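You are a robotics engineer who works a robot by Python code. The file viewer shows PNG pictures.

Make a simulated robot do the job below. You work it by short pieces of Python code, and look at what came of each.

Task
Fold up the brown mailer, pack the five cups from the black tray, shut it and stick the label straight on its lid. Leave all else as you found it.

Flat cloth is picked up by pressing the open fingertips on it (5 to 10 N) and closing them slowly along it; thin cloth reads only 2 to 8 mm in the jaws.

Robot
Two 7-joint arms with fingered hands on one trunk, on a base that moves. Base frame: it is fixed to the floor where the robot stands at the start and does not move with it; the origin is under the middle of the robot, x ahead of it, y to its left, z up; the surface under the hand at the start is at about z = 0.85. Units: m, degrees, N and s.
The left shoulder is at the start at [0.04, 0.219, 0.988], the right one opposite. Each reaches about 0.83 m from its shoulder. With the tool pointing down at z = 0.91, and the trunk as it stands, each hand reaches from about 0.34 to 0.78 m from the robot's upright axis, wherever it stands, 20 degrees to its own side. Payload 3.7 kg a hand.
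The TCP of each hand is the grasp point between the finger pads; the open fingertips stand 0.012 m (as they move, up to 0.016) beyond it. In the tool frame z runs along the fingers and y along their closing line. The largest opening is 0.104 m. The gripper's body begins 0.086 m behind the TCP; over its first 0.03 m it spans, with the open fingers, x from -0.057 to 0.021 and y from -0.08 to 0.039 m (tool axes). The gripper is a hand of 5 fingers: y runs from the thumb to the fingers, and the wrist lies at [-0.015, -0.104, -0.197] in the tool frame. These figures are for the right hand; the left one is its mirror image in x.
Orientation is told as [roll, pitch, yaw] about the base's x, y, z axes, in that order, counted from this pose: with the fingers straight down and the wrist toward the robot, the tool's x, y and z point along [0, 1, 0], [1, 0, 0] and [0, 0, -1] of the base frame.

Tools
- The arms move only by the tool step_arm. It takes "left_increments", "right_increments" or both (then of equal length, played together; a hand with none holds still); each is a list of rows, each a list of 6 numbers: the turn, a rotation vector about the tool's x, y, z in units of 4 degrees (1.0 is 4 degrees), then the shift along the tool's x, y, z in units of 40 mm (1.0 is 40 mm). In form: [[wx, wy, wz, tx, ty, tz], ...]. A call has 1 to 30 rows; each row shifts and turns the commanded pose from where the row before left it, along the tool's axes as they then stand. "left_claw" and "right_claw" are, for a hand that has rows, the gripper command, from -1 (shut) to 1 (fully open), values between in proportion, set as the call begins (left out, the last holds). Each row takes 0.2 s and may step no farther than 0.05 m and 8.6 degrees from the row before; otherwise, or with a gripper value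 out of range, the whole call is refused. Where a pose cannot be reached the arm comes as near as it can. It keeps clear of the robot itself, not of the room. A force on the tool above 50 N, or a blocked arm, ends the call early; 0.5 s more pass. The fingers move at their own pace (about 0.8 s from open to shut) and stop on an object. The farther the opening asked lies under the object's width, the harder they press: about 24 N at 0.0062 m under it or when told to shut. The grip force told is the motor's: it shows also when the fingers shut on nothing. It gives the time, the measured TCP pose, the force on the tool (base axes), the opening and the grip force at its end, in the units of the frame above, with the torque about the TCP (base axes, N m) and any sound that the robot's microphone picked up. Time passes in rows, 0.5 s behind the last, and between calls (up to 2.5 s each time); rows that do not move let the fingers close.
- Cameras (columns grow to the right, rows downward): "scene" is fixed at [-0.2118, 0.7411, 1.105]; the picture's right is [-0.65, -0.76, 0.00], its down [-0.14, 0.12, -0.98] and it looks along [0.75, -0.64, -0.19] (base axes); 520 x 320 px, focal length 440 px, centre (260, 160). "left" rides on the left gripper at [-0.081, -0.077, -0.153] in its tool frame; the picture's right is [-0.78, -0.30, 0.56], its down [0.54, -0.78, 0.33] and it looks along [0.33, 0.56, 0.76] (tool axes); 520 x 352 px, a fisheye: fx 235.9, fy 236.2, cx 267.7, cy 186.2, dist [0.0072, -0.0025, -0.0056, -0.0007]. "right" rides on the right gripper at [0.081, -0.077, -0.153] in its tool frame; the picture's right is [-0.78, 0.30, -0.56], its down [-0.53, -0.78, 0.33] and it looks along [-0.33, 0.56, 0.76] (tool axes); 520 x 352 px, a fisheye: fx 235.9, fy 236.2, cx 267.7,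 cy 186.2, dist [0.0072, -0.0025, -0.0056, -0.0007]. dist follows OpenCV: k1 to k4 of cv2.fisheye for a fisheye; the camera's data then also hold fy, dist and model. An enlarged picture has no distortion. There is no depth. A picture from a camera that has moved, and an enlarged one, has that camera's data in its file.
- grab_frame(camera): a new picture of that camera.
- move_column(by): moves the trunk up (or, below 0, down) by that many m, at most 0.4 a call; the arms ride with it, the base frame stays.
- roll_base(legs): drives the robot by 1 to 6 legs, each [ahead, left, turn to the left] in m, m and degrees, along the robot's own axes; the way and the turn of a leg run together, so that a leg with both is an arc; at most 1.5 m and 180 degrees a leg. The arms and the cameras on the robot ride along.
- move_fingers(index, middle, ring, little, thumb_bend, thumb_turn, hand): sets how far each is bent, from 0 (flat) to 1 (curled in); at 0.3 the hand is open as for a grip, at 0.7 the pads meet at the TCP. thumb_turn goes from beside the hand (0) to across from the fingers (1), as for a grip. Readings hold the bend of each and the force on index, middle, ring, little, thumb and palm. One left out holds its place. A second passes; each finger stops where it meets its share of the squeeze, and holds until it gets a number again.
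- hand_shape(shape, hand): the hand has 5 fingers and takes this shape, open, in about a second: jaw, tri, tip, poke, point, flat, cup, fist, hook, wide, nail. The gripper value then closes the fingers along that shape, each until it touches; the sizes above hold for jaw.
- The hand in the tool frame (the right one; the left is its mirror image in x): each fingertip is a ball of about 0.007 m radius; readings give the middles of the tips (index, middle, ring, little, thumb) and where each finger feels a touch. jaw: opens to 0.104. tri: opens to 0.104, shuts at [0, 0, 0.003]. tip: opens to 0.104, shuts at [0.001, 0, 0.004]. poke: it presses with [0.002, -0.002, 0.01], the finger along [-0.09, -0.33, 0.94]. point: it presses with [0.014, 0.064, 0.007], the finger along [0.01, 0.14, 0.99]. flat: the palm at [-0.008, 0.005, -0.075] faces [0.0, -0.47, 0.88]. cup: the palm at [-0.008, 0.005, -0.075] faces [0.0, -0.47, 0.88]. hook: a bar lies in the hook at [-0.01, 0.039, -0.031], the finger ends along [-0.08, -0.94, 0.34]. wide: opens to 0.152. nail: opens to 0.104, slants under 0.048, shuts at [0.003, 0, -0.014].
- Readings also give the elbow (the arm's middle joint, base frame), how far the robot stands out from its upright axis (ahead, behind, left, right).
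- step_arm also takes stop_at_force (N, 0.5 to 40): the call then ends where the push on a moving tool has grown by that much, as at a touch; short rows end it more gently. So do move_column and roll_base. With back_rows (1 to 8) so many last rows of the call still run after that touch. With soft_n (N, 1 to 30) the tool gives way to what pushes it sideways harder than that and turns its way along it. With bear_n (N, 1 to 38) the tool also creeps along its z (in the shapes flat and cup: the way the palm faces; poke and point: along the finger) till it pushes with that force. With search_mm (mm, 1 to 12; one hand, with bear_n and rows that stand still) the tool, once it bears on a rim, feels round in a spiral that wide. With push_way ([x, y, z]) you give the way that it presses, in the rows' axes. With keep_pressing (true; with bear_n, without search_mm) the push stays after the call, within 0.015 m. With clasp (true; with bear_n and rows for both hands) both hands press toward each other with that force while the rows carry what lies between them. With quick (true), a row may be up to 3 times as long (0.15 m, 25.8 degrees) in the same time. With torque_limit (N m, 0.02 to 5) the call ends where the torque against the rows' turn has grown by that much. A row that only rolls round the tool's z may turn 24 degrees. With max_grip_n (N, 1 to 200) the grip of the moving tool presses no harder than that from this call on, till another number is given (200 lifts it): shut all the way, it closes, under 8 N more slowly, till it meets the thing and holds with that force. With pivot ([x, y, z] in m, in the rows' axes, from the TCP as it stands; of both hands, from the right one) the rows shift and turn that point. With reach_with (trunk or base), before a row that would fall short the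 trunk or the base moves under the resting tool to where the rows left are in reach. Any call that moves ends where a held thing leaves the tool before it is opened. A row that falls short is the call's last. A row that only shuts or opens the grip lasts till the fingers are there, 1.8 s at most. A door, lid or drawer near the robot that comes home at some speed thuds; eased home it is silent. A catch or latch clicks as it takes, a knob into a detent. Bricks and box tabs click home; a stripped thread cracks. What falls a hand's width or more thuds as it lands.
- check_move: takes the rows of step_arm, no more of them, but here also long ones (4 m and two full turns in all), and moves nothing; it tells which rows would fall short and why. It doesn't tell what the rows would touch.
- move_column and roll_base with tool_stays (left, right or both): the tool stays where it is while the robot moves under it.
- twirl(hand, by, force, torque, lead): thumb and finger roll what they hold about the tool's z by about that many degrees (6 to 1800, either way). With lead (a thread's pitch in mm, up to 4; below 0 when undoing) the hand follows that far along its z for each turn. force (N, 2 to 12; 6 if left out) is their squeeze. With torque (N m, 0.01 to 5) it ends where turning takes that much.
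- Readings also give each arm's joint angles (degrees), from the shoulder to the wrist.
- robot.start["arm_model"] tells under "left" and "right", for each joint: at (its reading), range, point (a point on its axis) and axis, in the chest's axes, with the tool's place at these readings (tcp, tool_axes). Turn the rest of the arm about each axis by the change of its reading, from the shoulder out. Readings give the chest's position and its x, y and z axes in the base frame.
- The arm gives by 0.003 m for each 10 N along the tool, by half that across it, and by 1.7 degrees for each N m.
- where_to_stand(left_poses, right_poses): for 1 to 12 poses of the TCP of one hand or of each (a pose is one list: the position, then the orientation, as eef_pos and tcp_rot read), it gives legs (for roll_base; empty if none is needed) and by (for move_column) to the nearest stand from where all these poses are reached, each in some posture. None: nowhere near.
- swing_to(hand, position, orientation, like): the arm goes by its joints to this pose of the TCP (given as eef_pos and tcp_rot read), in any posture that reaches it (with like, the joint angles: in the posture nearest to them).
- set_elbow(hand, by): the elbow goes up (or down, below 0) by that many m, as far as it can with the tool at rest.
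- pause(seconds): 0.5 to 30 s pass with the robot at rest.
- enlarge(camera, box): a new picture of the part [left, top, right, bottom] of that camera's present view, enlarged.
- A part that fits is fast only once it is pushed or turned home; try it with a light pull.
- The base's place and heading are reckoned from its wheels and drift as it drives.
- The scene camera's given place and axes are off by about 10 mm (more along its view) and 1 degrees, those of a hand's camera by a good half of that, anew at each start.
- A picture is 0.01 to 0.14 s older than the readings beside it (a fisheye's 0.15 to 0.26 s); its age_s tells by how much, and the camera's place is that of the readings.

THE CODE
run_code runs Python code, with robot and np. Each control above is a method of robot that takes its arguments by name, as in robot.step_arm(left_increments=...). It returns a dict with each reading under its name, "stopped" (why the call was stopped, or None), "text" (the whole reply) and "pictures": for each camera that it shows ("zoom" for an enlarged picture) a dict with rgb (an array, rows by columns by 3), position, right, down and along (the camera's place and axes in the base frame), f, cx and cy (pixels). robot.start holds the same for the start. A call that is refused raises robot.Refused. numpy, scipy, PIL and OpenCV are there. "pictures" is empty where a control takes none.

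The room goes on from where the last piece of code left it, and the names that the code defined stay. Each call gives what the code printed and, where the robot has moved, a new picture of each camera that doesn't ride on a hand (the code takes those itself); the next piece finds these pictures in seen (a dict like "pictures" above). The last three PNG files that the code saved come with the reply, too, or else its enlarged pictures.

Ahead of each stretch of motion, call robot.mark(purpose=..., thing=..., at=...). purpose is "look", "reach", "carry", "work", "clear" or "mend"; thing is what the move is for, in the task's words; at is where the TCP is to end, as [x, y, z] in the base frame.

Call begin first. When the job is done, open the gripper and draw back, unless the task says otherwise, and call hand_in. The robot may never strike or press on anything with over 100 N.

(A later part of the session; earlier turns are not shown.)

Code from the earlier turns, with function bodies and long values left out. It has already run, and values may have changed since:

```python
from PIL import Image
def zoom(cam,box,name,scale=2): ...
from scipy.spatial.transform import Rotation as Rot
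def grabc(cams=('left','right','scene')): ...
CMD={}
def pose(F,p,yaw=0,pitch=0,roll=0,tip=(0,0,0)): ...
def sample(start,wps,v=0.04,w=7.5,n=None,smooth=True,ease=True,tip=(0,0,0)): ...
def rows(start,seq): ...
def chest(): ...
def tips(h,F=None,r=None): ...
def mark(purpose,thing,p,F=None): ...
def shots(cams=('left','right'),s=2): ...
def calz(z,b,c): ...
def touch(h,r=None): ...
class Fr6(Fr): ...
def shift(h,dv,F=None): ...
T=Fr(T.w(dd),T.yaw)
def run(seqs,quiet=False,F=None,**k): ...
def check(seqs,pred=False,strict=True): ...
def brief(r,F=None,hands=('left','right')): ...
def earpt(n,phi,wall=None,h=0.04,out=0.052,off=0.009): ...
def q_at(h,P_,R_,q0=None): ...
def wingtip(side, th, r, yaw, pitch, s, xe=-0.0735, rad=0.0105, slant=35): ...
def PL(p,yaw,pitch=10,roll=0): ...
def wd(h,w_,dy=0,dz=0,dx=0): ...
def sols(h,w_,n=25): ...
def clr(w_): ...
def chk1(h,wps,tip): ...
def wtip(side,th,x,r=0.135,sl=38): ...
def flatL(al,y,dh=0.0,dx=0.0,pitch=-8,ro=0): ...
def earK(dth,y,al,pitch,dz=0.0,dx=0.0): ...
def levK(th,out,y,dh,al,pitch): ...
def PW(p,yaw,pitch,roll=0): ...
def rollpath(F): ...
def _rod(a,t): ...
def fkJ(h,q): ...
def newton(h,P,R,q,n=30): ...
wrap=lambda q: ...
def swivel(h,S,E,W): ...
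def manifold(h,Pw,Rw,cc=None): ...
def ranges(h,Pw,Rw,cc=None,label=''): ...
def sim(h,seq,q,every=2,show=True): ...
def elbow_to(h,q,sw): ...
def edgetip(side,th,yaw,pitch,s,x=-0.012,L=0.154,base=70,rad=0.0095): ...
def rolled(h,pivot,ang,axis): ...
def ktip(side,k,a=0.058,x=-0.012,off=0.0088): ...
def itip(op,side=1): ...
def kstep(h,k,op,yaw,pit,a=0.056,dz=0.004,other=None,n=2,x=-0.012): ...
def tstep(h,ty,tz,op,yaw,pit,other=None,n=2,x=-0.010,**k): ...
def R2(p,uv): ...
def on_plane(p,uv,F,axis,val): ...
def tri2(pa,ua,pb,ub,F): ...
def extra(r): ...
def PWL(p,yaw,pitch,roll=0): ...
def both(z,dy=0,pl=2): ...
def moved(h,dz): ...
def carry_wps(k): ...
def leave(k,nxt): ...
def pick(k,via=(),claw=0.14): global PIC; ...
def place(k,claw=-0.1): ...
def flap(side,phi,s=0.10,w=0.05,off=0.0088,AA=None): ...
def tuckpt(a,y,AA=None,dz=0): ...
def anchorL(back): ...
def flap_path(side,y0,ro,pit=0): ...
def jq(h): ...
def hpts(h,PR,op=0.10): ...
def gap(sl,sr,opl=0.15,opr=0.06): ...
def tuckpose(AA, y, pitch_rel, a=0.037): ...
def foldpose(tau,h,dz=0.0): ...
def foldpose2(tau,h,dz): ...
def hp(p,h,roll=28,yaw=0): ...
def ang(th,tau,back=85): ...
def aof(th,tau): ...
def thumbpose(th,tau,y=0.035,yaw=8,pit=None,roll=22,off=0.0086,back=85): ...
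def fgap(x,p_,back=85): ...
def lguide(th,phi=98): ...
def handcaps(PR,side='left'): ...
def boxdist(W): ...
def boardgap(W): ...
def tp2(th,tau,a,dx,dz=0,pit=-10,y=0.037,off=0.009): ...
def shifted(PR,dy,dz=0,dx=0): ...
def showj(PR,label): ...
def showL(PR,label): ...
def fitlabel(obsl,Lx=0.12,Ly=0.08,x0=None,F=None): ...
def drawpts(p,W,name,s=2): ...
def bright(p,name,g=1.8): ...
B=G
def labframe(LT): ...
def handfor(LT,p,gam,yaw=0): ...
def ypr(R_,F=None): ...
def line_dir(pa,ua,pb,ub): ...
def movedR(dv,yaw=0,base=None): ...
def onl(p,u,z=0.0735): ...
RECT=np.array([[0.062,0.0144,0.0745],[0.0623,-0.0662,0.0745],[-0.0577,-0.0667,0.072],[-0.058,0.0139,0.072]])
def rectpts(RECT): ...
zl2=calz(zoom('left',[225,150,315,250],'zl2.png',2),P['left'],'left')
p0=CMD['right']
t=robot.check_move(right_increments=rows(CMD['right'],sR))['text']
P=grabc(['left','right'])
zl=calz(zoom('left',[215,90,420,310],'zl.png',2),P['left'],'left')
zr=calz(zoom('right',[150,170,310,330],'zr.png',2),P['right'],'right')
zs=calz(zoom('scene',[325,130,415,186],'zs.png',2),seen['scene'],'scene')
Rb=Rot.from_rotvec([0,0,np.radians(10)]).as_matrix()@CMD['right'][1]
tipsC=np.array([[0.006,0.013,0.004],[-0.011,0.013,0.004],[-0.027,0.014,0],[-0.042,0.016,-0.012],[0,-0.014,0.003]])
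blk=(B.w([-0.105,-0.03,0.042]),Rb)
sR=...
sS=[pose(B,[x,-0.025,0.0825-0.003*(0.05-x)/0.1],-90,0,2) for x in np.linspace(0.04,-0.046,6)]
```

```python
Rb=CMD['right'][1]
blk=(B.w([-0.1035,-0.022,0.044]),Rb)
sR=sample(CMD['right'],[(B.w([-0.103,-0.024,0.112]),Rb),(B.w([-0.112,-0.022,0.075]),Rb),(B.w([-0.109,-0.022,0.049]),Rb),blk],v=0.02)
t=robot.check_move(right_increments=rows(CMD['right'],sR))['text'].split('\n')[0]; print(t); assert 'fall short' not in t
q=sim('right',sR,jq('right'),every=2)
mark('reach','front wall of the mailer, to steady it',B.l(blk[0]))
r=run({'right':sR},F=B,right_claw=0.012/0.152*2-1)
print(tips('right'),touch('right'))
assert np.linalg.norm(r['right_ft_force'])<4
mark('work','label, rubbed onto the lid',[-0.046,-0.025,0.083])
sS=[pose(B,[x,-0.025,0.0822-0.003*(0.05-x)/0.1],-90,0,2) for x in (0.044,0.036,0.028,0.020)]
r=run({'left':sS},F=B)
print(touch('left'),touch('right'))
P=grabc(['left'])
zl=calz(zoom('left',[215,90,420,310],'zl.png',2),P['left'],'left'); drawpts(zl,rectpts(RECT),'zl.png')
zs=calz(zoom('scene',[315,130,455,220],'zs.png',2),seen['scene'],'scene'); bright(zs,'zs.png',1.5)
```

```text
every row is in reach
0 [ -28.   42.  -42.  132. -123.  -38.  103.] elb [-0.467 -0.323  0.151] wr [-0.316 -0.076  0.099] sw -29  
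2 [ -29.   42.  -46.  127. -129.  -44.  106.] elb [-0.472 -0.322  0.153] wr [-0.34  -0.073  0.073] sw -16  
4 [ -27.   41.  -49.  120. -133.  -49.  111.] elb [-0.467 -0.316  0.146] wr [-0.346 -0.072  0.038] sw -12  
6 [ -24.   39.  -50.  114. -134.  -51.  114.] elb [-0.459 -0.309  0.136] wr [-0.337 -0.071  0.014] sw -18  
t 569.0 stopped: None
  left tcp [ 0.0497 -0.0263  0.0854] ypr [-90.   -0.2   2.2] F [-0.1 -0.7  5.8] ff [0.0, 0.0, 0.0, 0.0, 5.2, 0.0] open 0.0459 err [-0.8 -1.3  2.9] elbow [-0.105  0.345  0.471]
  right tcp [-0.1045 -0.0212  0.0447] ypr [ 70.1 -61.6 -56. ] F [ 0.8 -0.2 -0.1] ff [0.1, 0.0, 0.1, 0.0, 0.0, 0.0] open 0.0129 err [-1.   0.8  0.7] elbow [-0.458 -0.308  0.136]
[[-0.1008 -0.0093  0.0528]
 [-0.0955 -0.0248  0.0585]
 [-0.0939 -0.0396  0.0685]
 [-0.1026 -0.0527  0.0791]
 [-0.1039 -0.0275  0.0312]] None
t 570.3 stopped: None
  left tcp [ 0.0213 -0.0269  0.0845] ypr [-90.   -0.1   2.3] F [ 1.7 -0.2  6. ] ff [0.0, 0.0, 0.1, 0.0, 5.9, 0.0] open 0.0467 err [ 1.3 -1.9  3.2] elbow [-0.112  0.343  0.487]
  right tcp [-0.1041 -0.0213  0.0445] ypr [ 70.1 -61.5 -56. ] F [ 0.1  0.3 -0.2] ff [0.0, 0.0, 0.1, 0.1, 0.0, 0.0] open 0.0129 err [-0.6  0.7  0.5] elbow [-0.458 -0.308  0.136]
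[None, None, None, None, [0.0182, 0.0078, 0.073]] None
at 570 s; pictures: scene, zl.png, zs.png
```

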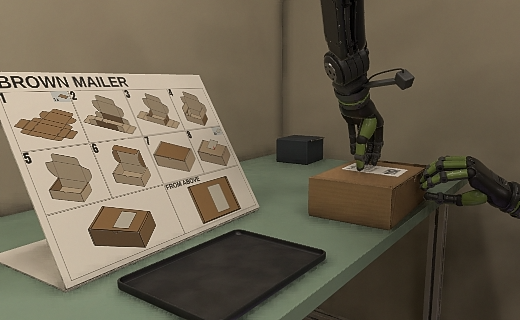

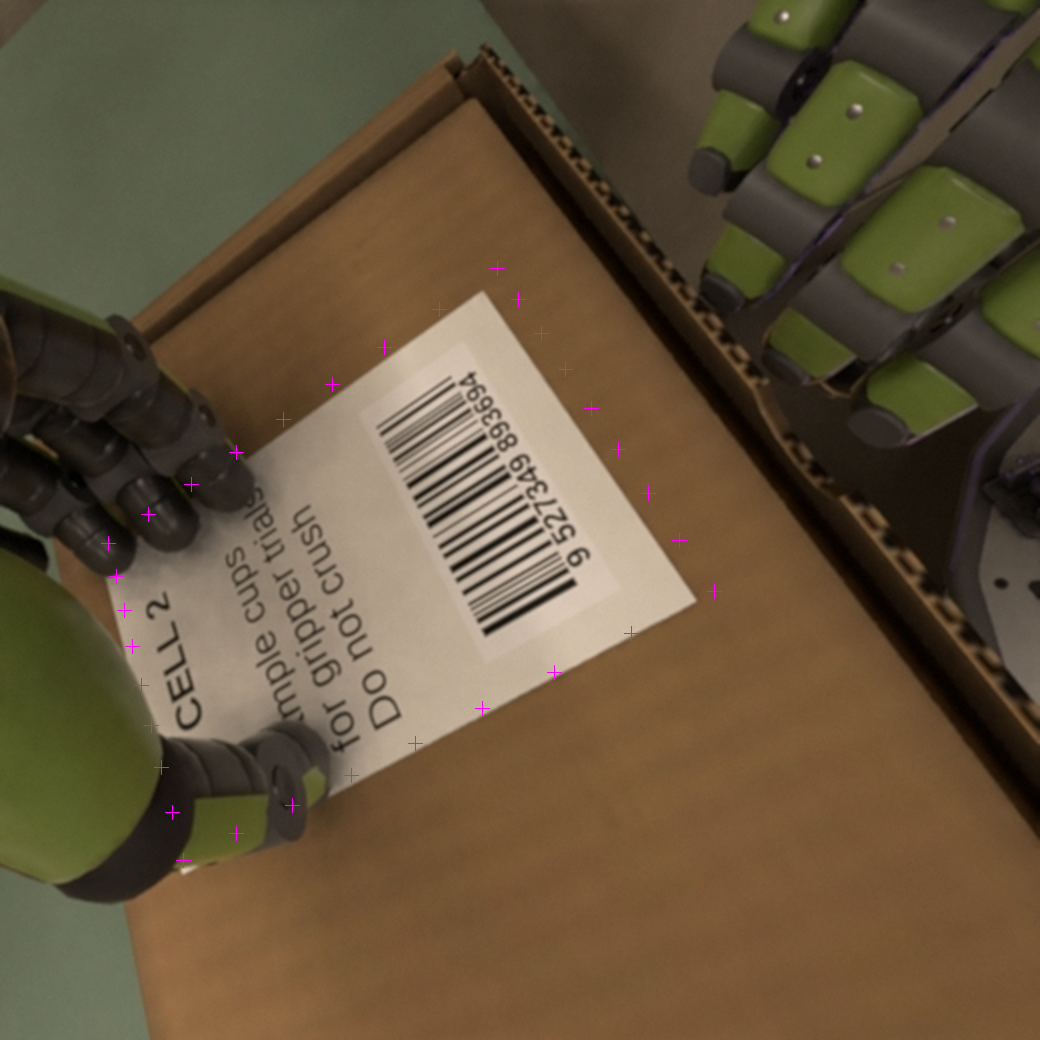

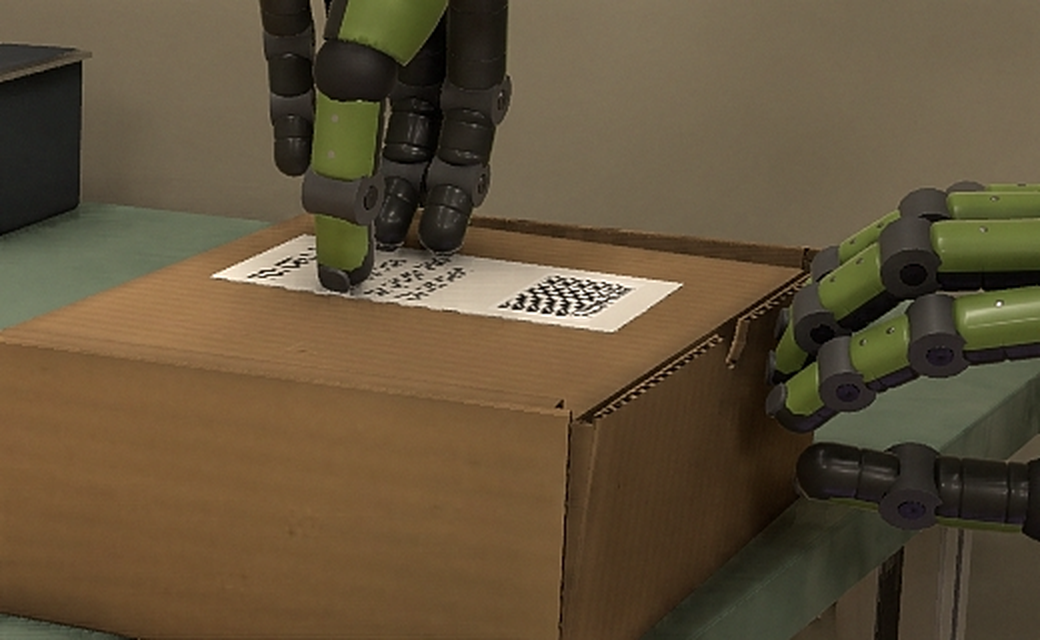

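```python
def rub(x,y,pit,dz=0): return pose(B,[x,y,0.0796-0.003*(0.05-x)/0.1+dz],-90,pit,2)
sS=[rub(0.014,-0.0245,1.2)]+[rub(x,-0.0245,1.2) for x in (0.002,-0.011,-0.024,-0.036,-0.044)]
r=run({'left':sS},F=B)
print(touch('left'),touch('right'),r['left_joint angles'])
P=grabc(['left'])
zl=calz(zoom('left',[170,110,400,340],'zl.png',2),P['left'],'left'); drawpts(zl,rectpts(RECT),'zl.png')
zs=calz(zoom('scene',[315,130,455,220],'zs.png',2),seen['scene'],'scene'); bright(zs,'zs.png',1.5)
```

```text
t 572.0 stopped: None
  left tcp [-0.0417 -0.0279  0.0832] ypr [-89.6   0.2   2.5] F [ 3.6 -0.2 12.4] ff [10.5, 0.1, 0.1, 0.1, 1.5, 0.1] open 0.0453 err [ 2.3 -3.4  6.4] elbow [-0.123  0.314  0.516]
  right tcp [-0.1042 -0.0214  0.0446] ypr [ 70.1 -61.5 -56. ] F [-0.1 -0.3 -0.2] ff [0.0, 0.0, 0.1, 0.1, 0.0, 0.0] open 0.0129 err [-0.7  0.6  0.6] elbow [-0.458 -0.308  0.136]
[[-0.0511, -0.0595, 0.0702], None, None, None, [-0.0435, 0.0066, 0.0715]] None [118.9, -2.1, -139.7, 110.0, -18.8, -0.6, 127.1]
at 572 s; pictures: scene, zl.png, zs.png
```

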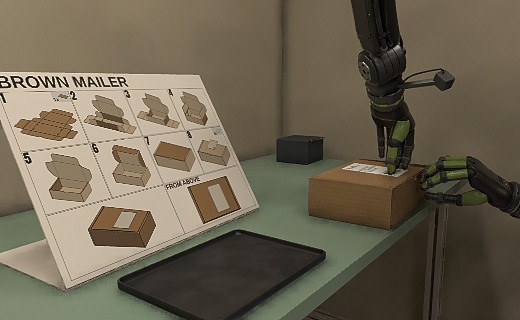

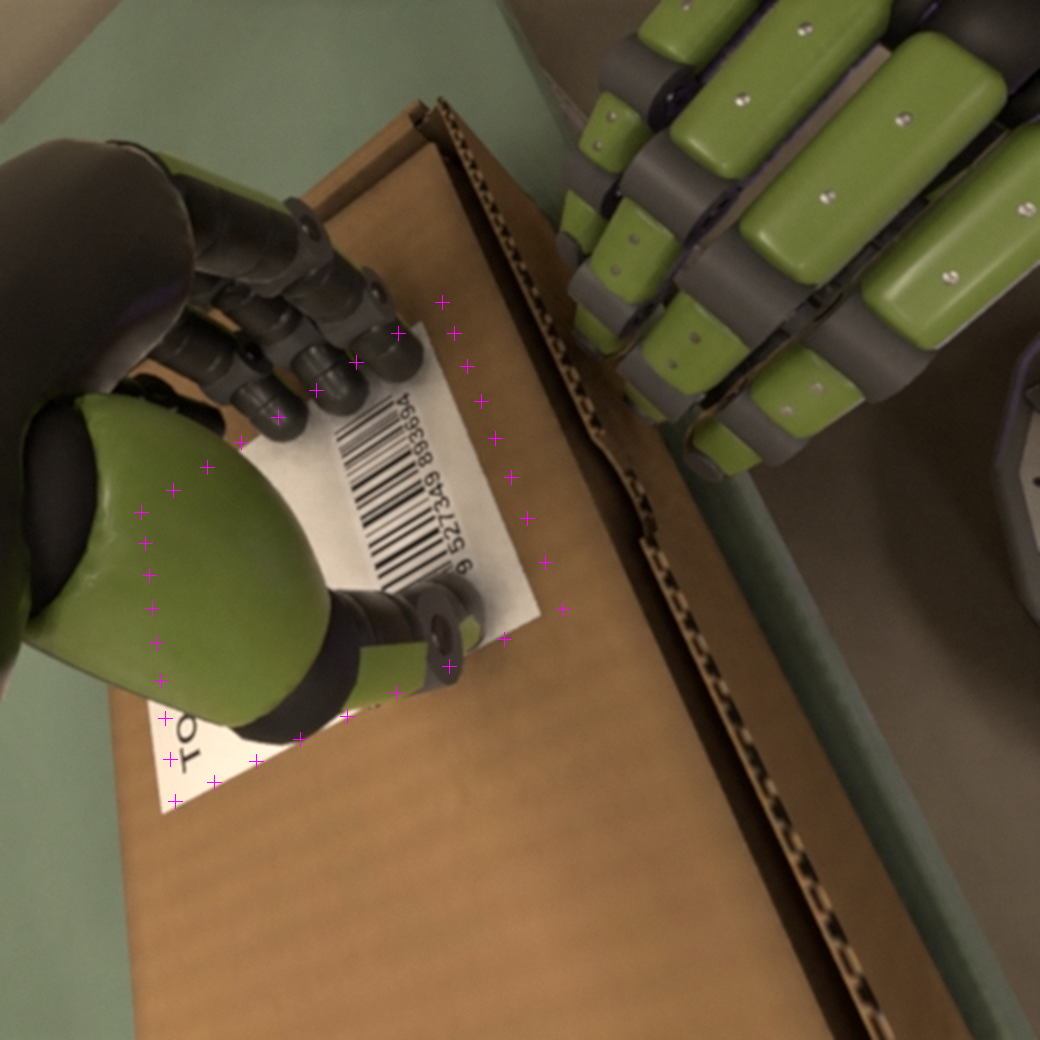

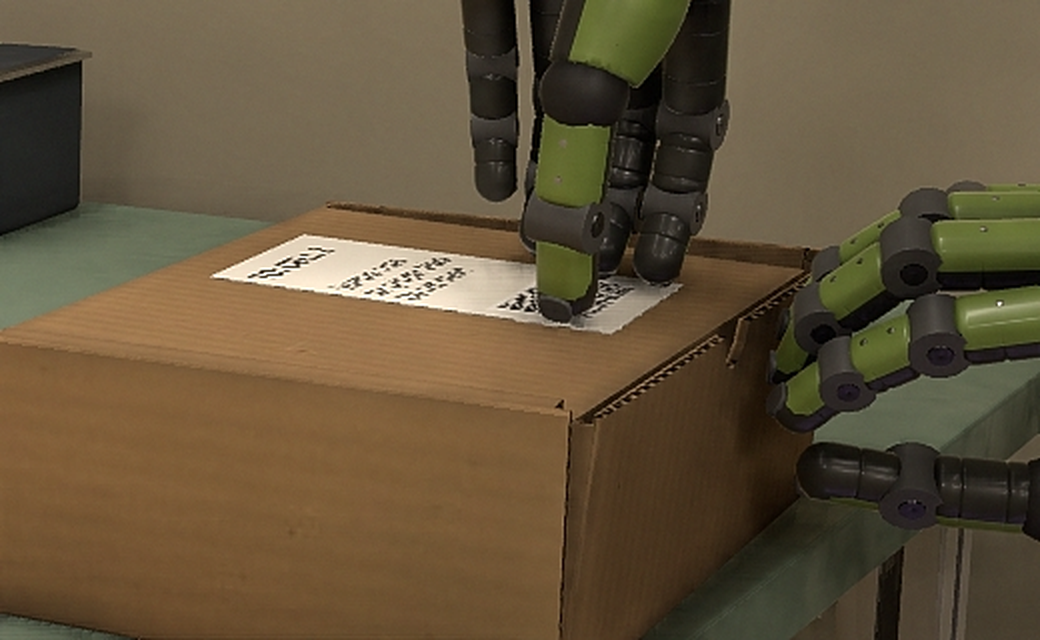

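```python
print([np.round(onl(zl,u,z),4) for u,z in [((422,322),0.071),((541,615),0.071),((162,815),0.0735),((148,702),0.0735),((240,450),0.072)]])
print('lid front',[np.round(onl(zl,u,0.070),4) for u in [(437,143),(835,1030)]],'back',[np.round(onl(zl,u,0.0735),4) for u in [(108,690),(137,1035)]])
zl2=calz(zoom('left',[250,200,330,300],'zl2.png',2),P['left'],'left'); bright(zl2,'zl2.png',1.4)
zs=calz(zoom('scene',[365,158,415,189],'zs.png',2),seen['scene'],'scene'); bright(zs,'zs.png',1.5)
```

```text
[array([-0.0498, -0.0661,  0.071 ]), array([-0.0523,  0.0125,  0.071 ]), array([0.0687, 0.0156, 0.0735]), array([ 0.0697, -0.0127,  0.0735]), array([ 0.02  , -0.0658,  0.072 ])]
lid front [array([-0.0734, -0.1148,  0.07  ]), array([-0.0735,  0.0846,  0.07  ])] back [array([ 0.0866, -0.022 ,  0.0735]), array([0.0858, 0.0576, 0.0735])]
at 572 s; pictures: zl2.png, zs.png
```

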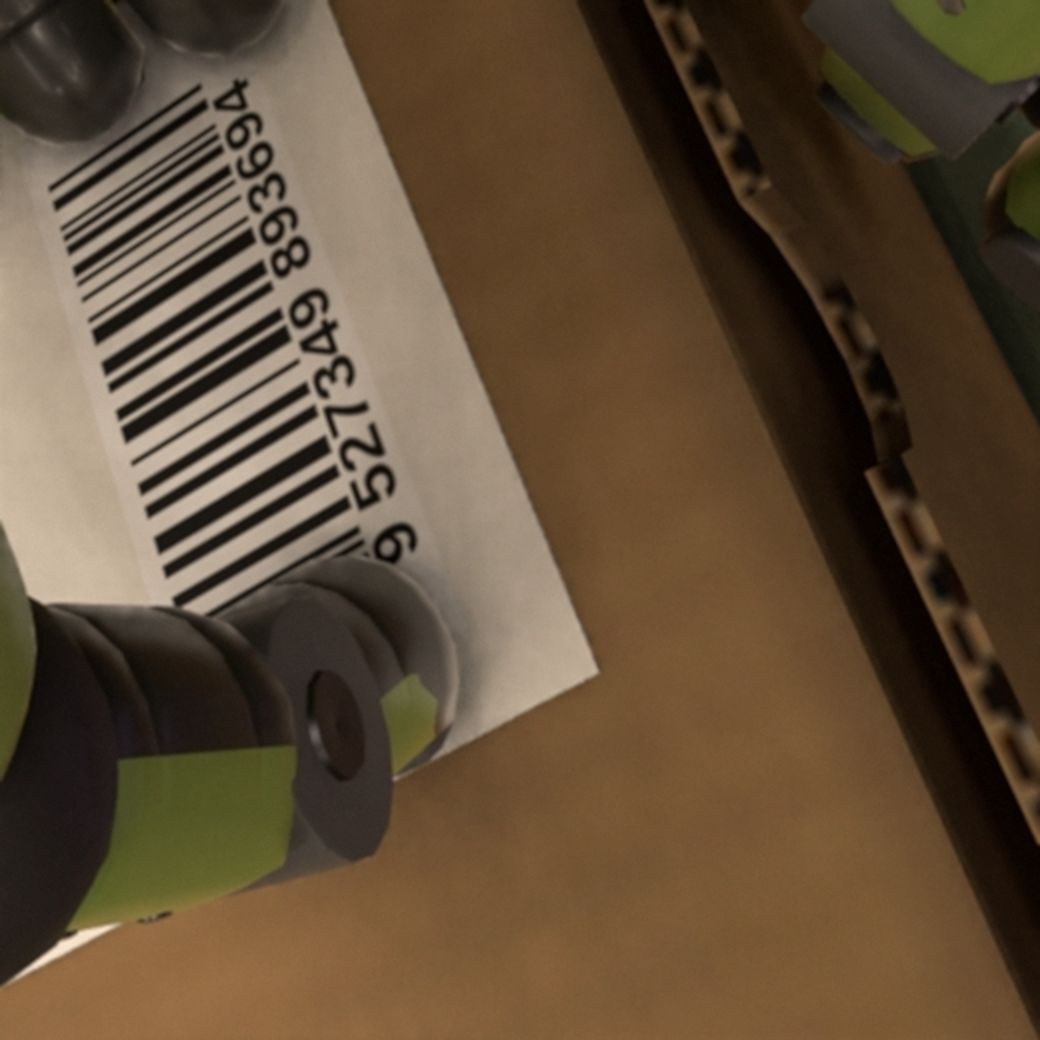

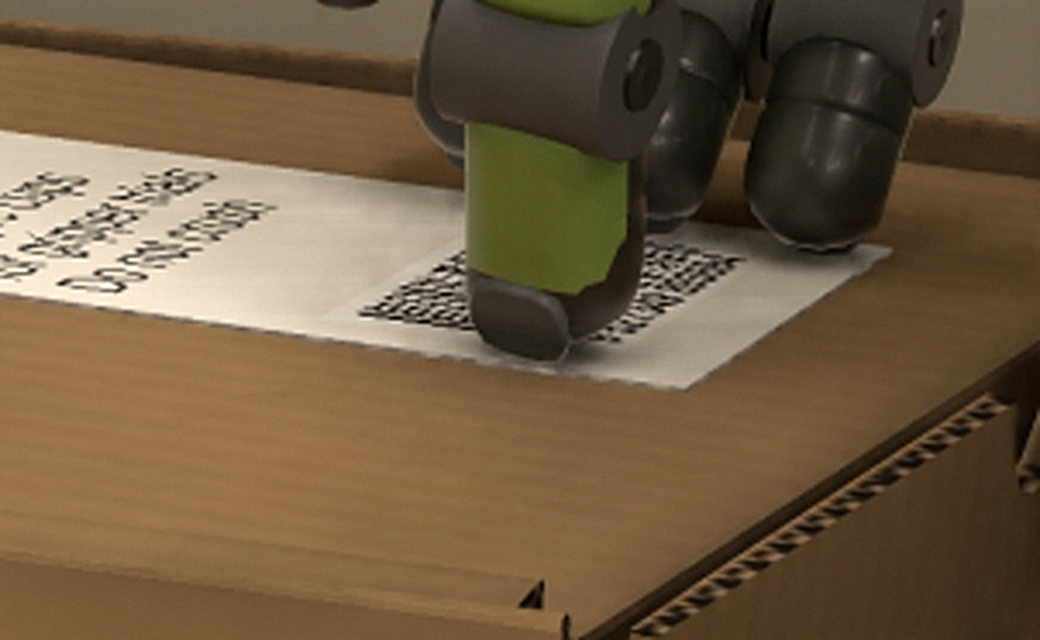

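```python
def rubi(x,y): return rub(x+0.007,y+0.0335,4,dz=0.0032)
way=[(-0.046,-0.05),(-0.042,-0.032),(-0.028,-0.026),(0.02,-0.026),(0.046,-0.027),(0.053,-0.040),(0.046,-0.054),(0.022,-0.054),(0.014,-0.04),(0.014,-0.012),(0.006,0.001),(-0.02,0.001),(-0.043,0.001)]
sS=sample(CMD['left'],[rubi(*w_) for w_ in way],v=0.014)
print(len(sS)); t=robot.check_move(left_increments=rows(CMD['left'],sS))['text'].split('\n')[0]; print(t); assert 'fall short' not in t
print(min(float(g[0]) for g in gap(sS,[CMD['right']]*len(sS),opl=0.046,opr=0.012)))
mark('work','label, rubbed onto the lid',B.l(sS[-1][0]))
r=run({'left':sS},F=B)
print(touch('left'),touch('right'),r['left_joint angles'])
zs=calz(zoom('scene',[300,130,455,225],'zs.png',2),seen['scene'],'scene'); bright(zs,'zs.png',1.5)
```

```text
22
every row is in reach
0.062
t 576.9 stopped: None
  left tcp [-0.036   0.033   0.0839] ypr [-89.6   3.2   2.3] F [2.3 1.7 8.3] ff [4.1, 4.4, 0.0, 0.0, 0.0, 0.0] open 0.0432 err [ 0.  -1.5  3.7] elbow [-0.13   0.363  0.523]
  right tcp [-0.1043 -0.0217  0.044 ] ypr [ 70.1 -61.5 -56.1] F [-1.6 -0.9 -0.6] ff [0.1, 0.0, 1.4, 0.1, 0.0, 0.0] open 0.0131 err [-0.8  0.3  0. ] elbow [-0.46  -0.31   0.136]
[[-0.0453, 0.0062, 0.0702], [-0.0273, 0.0064, 0.0705], None, None, None] [None, None, [-0.086, -0.0419, 0.0649], None, None] [121.1, 5.9, -143.0, 114.6, -34.7, 2.8, 137.2]
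at 577 s; pictures: scene, zs.png
```

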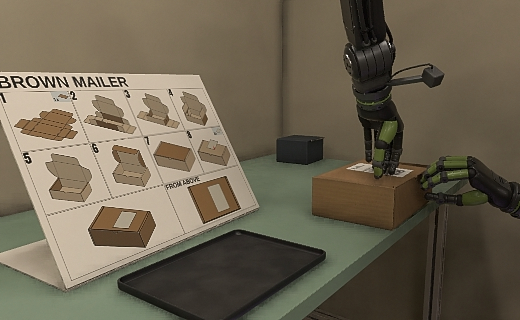

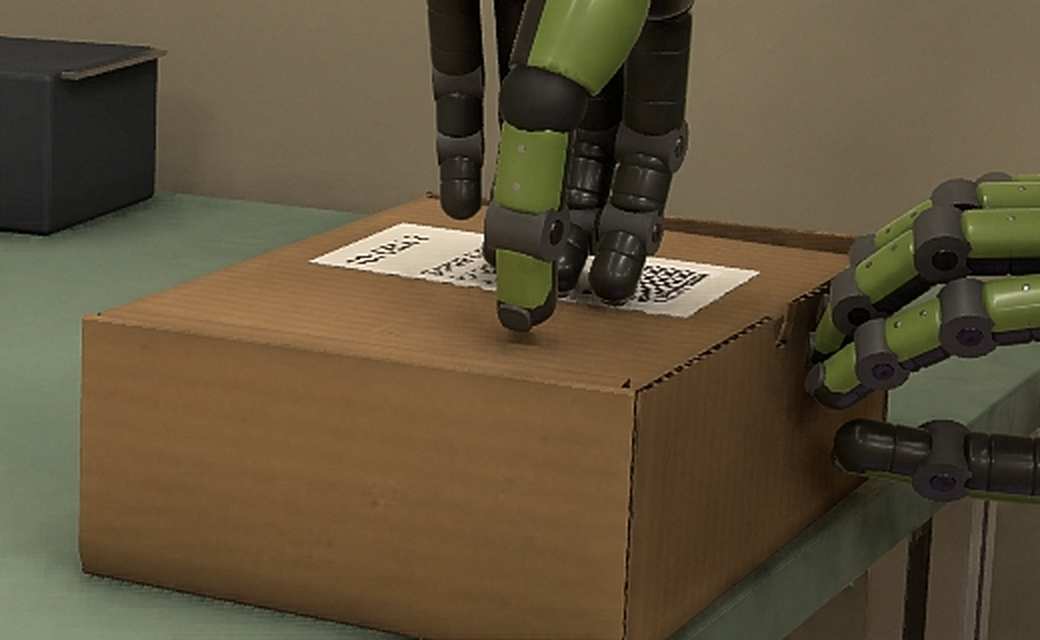

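```python
sL=sample(CMD['left'],[pose(B,[-0.03,0.04,0.11],-90,3,2),pose(B,[0.0,0.12,0.19],-82,0,-4)],v=0.025)
p0=CMD['right']
sR=sample(p0,[shift('right',[-0.006,0.012,0],B),shift('right',[-0.007,0.038,0],B)],n=4,ease=False)
sR+=[shift('right',[dx,0.042,0],B) for dx in (-0.001,0.008,0.019,0.030,0.038)]
sL=sL+[sL[-1]]*(len(sR)-len(sL)); assert len(sL)==len(sR)
sq={'left':sL,'right':sR}
t=robot.check_move(**{h+'_increments':rows(CMD[h],s) for h,s in sq.items()})['text'].split('\n')[0]; print(t); assert 'fall short' not in t
q=sim('right',sR,jq('right'),every=4)
mark('work','mailer, nudged back from the table edge',B.l(sR[-1][0]))
r=run(sq,F=B)
P=shots(['left'])
zs=calz(zoom('scene',[270,120,455,235],'zs.png',2),seen['scene'],'scene'); bright(zs,'zs.png',1.5)
```

```text
every row is in reach
0 [ -24.   38.  -51.  115. -134.  -50.  112.] elb [-0.463 -0.304  0.13 ] wr [-0.343 -0.063  0.014] sw -10  
4 [ -23.   32.  -53.  113. -135.  -47.  109.] elb [-0.466 -0.277  0.112] wr [-0.341 -0.029  0.014] sw 2  
8 [ -18.   31.  -50.  112. -132.  -43.  110.] elb [-0.445 -0.268  0.101] wr [-0.302 -0.027  0.014] sw -12  
t 579.8 stopped: None
  left tcp [-0.0014  0.1196  0.1899] ypr [-81.9  -0.4  -4.3] F [ 0.  -0.6  0.7] ff [0.1, 0.0, 0.1, 0.0, 0.0, 0.0] open 0.0449 err [-1.4 -0.4 -0.1] elbow [-0.196  0.498  0.535]
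  right tcp [-0.0643  0.0212  0.0439] ypr [ 70.1 -61.4 -56. ] F [-0.9  0.   0.3] ff [0.0, 0.1, 0.0, 0.1, 0.0, 0.0] open 0.0131 err [ 1.2  1.2 -0.1] elbow [-0.444 -0.268  0.103]
at 580 s; pictures: scene, left.png, zs.png
```

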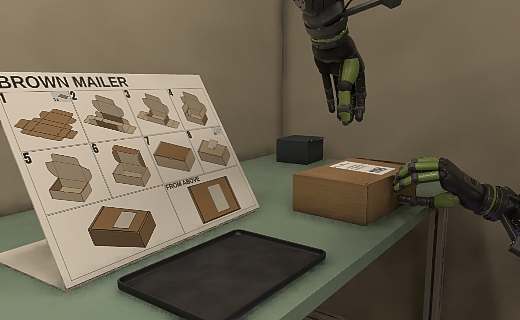

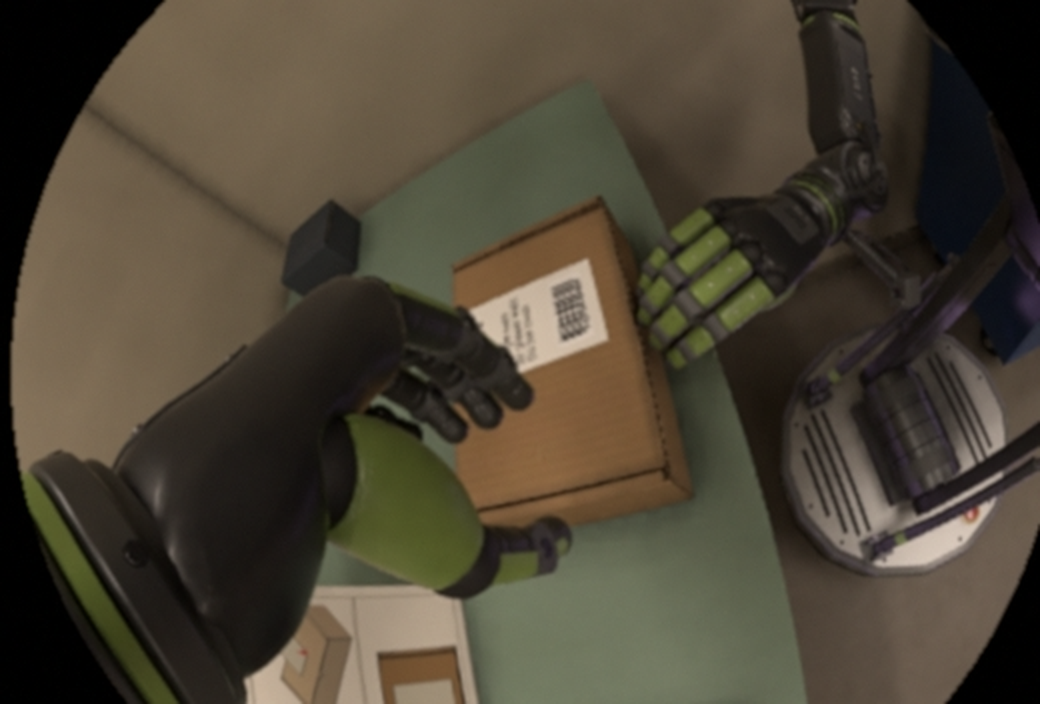

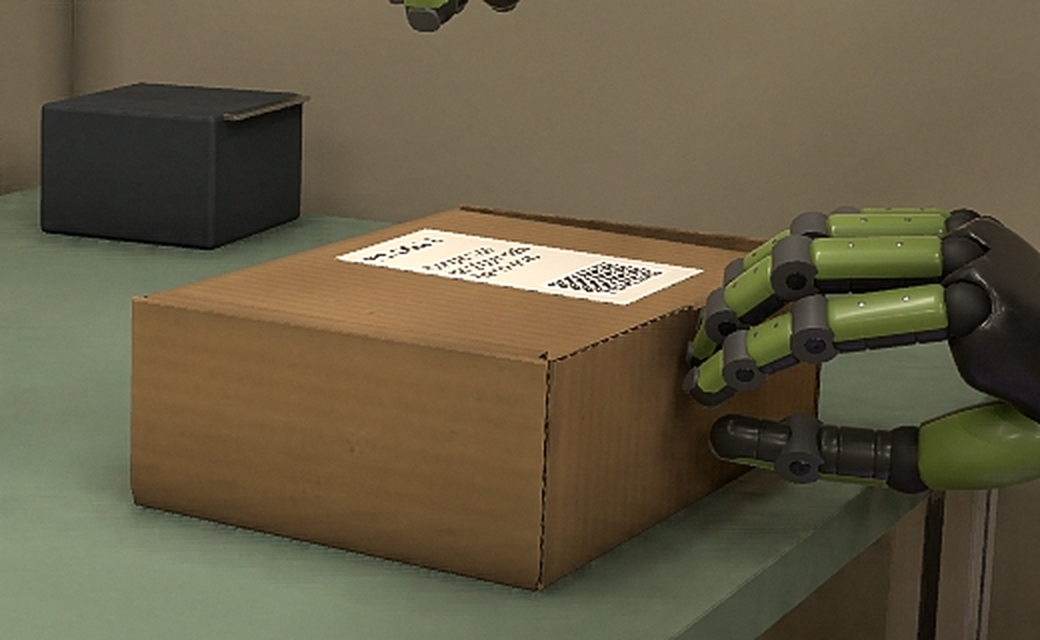

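```python
p0=CMD['right']
s1=sample(p0,[shift('right',[-0.025,-0.004,0.008],B),shift('right',[-0.035,-0.03,0.085],B)],v=0.025)
fin=pose(B,[-0.04,-0.10,0.25],8,-60,0)
s2=sample(s1[-1],[fin],v=0.03)
sL=sample(CMD['left'],[pose(B,[-0.02,0.17,0.25],-75,0,-8)],n=len(s1))
q=sim('right',s1+s2,jq('right'),every=2)
t=robot.check_move(right_increments=rows(CMD['right'],s1+s2),left_increments=rows(CMD['left'],sL+[sL[-1]]*len(s2)))['text'].split('\n')[0]; print(t); assert 'fall short' not in t
mark('clear','finished mailer',B.l(fin[0]))
r=run({'right':s1,'left':sL},F=B,left_claw=1,quiet=True)
r=run({'right':s2},F=B,right_claw=1)
P=shots(['left','right'])
zs=calz(zoom('scene',[270,120,455,235],'zs.png',2),seen['scene'],'scene'); bright(zs,'zs.png',1.5)
```

```text
0 [ -20.   31.  -51.  112. -133.  -45.  110.] elb [-0.451 -0.272  0.107] wr [-0.314 -0.029  0.016] sw -8  
2 [ -25.   35.  -49.  121. -132.  -43.  107.] elb [-0.467 -0.293  0.126] wr [-0.332 -0.045  0.047] sw -6  
4 [ -29.   38.  -45.  130. -128.  -39.  102.] elb [-0.479 -0.307  0.142] wr [-0.335 -0.057  0.089] sw -8  
6 [ -32.   38.  -42.  135. -123.  -36.   99.] elb [-0.487 -0.309  0.147] wr [-0.332 -0.062  0.113] sw -10  
8 [ -37.   33.  -30.  145. -103.  -27.   89.] elb [-0.516 -0.292  0.148] wr [-0.319 -0.074  0.165] sw -13 BAD [4] 
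9 [-38.  30. -25. 150. -85. -24.  75.] elb [-0.525 -0.277  0.143] wr [-0.312 -0.08   0.192] sw -15 BAD [4] 
10 [-33.  33. -24. 155. -66. -32.  63.] elb [-0.501 -0.289  0.138] wr [-0.304 -0.086  0.219] sw -24 BAD [4] 
11 [-27.  36. -24. 159. -51. -42.  57.] elb [-0.467 -0.303  0.133] wr [-0.296 -0.093  0.247] sw -32 BAD [4] 
12 [-23.  37. -23. 160. -45. -47.  55.] elb [-0.45  -0.307  0.131] wr [-0.292 -0.096  0.26 ] sw -36 BAD [4] 
right hand would fall short: row 9, 10, 11, 12, 13 (row 9: joint 4 at its end (1 is at the shoulder); short by 0.005 m and 1.0 degrees; the last pose is in reach with the trunk moved by -0.35 m; with reach_with the robot looks for a place from which the rows are in reach)
Traceback (most recent call last):
  File "code297", line 7, in <module>
    t=robot.check_move(right_increments=rows(CMD['right'],s1+s2),left_increments=rows(CMD['left'],sL+[sL[-1]]*len(s2)))['text'].split('\n')[0]; print(t); assert 'fall short' not in t
                                                                                                                                                                 ^^^^^^^^^^^^^^^^^^^^^
AssertionError
at 580 s; pictures: scene
```

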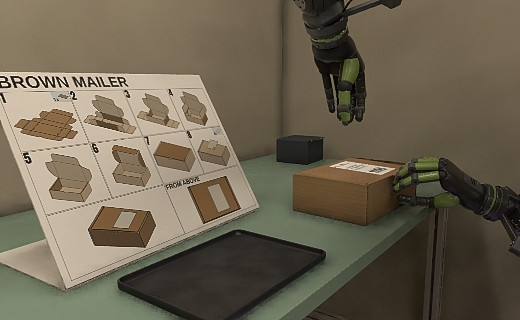

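```python
s1=sample(p0,[shift('right',[-0.025,-0.004,0.008],B),shift('right',[-0.03,-0.035,0.09],B)],v=0.025)
fin=pose(B,[0.09,-0.22,0.25],2,-62,0)
s2=sample(s1[-1],[pose(B,[-0.01,-0.12,0.20],8,-70,-8),fin],v=0.035)
sL=sample(CMD['left'],[pose(B,[-0.02,0.17,0.25],-75,0,-8)],n=len(s1))
q=sim('right',s1+s2,jq('right'),every=2)
t=robot.check_move(right_increments=rows(CMD['right'],s1+s2),left_increments=rows(CMD['left'],sL+[sL[-1]]*len(s2)))['text'].split('\n')[0]; print(t); assert 'fall short' not in t
print([np.round(B.l(p_[0]+p_[1]@np.array([0,-0.085,-0.012])),2).tolist() for p_ in s2])
```

```text
0 [ -20.   31.  -51.  112. -133.  -45.  110.] elb [-0.451 -0.272  0.107] wr [-0.314 -0.029  0.016] sw -8  
2 [ -25.   36.  -49.  121. -131.  -43.  107.] elb [-0.466 -0.295  0.128] wr [-0.329 -0.048  0.05 ] sw -8  
4 [ -29.   39.  -44.  131. -126.  -38.  102.] elb [-0.477 -0.31   0.144] wr [-0.33  -0.061  0.094] sw -12  
6 [ -31.   39.  -41.  135. -122.  -37.  101.] elb [-0.482 -0.312  0.147] wr [-0.324 -0.067  0.111] sw -17  
8 [ -32.   35.  -30.  139. -108.  -36.   98.] elb [-0.492 -0.298  0.141] wr [-0.298 -0.078  0.14 ] sw -25  
10 [-29.  29. -21. 143. -86. -34.  87.] elb [-0.487 -0.27   0.119] wr [-0.263 -0.088  0.172] sw -26  
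12 [-20.  40. -11. 144. -56. -37.  77.] elb [-0.432 -0.32   0.137] wr [-0.219 -0.132  0.21 ] sw -47  
14 [-12.  53.  -5. 139. -36. -39.  78.] elb [-0.383 -0.367  0.181] wr [-0.171 -0.175  0.245] sw -61  
15 [-11.  55.  -4. 137. -32. -39.  78.] elb [-0.375 -0.375  0.192] wr [-0.159 -0.185  0.252] sw -63  
every row is in reach
[[-0.11, -0.06, 0.07], [-0.1, -0.08, 0.08], [-0.08, -0.1, 0.1], [-0.07, -0.11, 0.11], [-0.05, -0.12, 0.12], [-0.03, -0.15, 0.14], [-0.01, -0.17, 0.15], [0.01, -0.19, 0.16], [0.03, -0.21, 0.18], [0.04, -0.22, 0.18]]
at 580 s; pictures: scene
```

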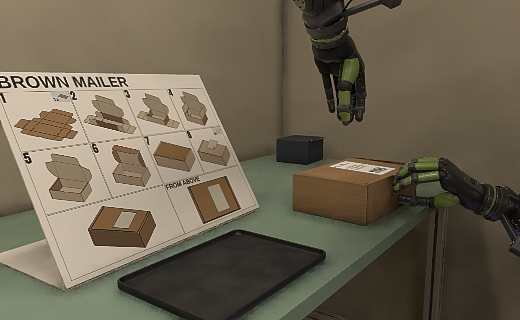

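```python
fin=pose(B,[0.16,-0.16,0.26],2,-66,0)
s2=sample(s1[-1],[pose(B,[0.01,-0.09,0.205],8,-72,-8),fin],v=0.035)
q=jq('right'); ymin=0
for p_ in s1+s2:
    q=sim('right',[p_],q,show=False); c,Rc=chest(); ymin=min(ymin,T.l(Rc@fkJ('right',q)[2][3]+c)[1])
print('elbow ymin',ymin,np.round(q))
print([np.round(B.l(p_[0]+p_[1]@np.array([0,-0.085,-0.012])),2).tolist() for p_ in s2])
t=robot.check_move(right_increments=rows(CMD['right'],s1+s2),left_increments=rows(CMD['left'],sL+[sL[-1]]*len(s2)))['text'].split('\n')[0]; print(t); assert 'fall short' not in t and ymin>-0.345
mark('clear','finished mailer',B.l(fin[0]))
r=run({'right':s1,'left':sL},F=B,left_claw=1,quiet=True)
r=run({'right':s2},F=B,right_claw=1)
P=shots(['left'])
zs=calz(zoom('scene',[270,120,455,235],'zs.png',2),seen['scene'],'scene'); bright(zs,'zs.png',1.5)
```

```text
elbow ymin -0.3127288279936161 [ 11.  37. -19. 126. -31. -38.  62.]
[[-0.11, -0.06, 0.07], [-0.09, -0.07, 0.09], [-0.07, -0.08, 0.1], [-0.05, -0.09, 0.11], [-0.03, -0.09, 0.13], [-0.0, -0.11, 0.14], [0.02, -0.12, 0.15], [0.05, -0.13, 0.16], [0.07, -0.15, 0.17], [0.1, -0.16, 0.18], [0.11, -0.16, 0.19]]
every row is in reach
t 584.8 stopped: None
  left tcp [-0.0219  0.17    0.2498] ypr [-74.8  -0.4  -8.1] F [ 0.2 -0.1  0.6] ff [0.1, 0.0, 0.0, 0.0, 0.0, 0.0] open 0.1518 err [-1.9  0.  -0.2] elbow [-0.261  0.552  0.534]
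  right tcp [ 0.1588 -0.1577  0.2585] ypr [  2.2 -66.1  -0.4] F [-0.   0.2 -0.3] ff [0.0, 0.0, 0.1, 0.0, 0.0, 0.0] open 0.1516 err [-1.2  2.3 -1.5] elbow [-0.297 -0.289  0.121]
at 585 s; pictures: scene, left.png, zs.png
```

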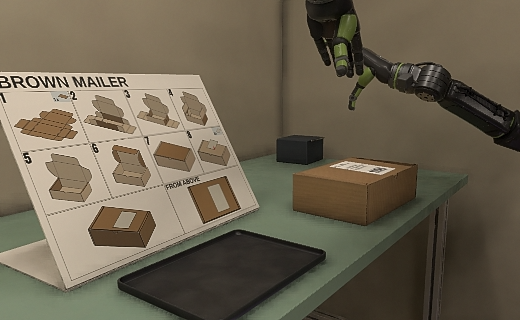

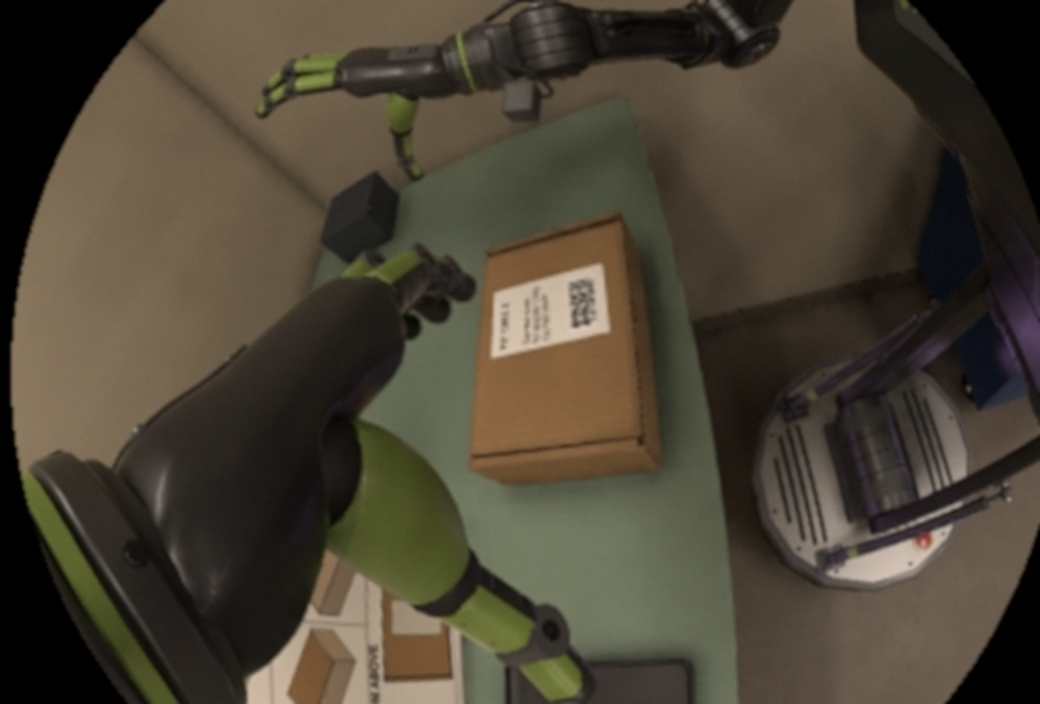

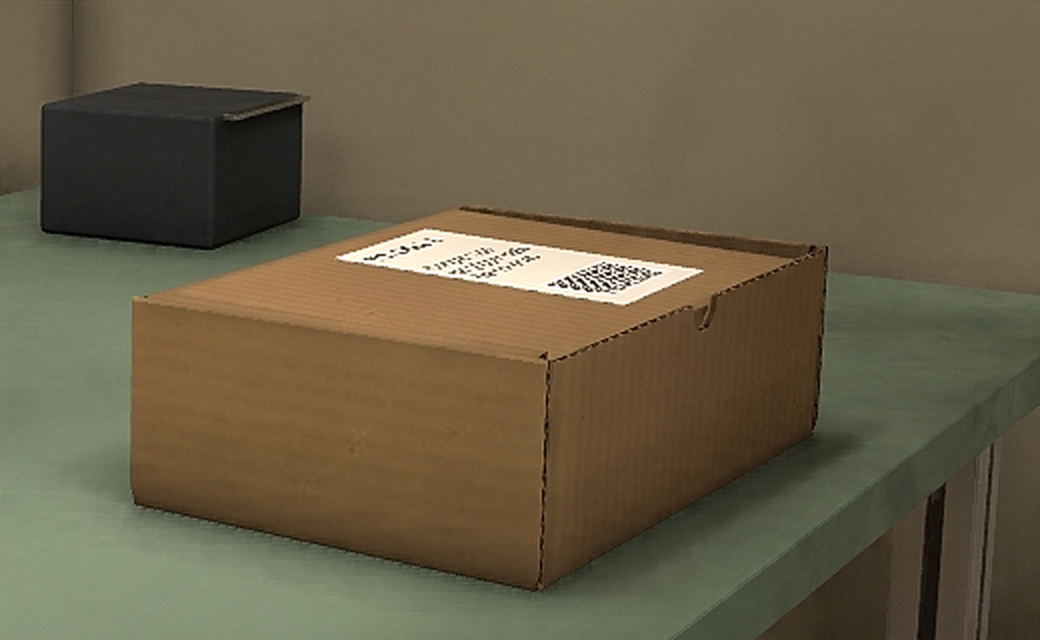

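```python
P=grabc(['left','scene'])
zl=calz(zoom('left',[225,100,345,250],'zl.png',2),P['left'],'left'); bright(zl,'zl.png',1.4)
a=robot.start['pictures']['scene']['rgb']; b=P['scene']['rgb']
Image.fromarray(np.vstack([a,b])).resize((1040,1280),Image.LANCZOS).save('cmp.png')
```

```text
at 585 s; pictures: zl.png, cmp.png
```

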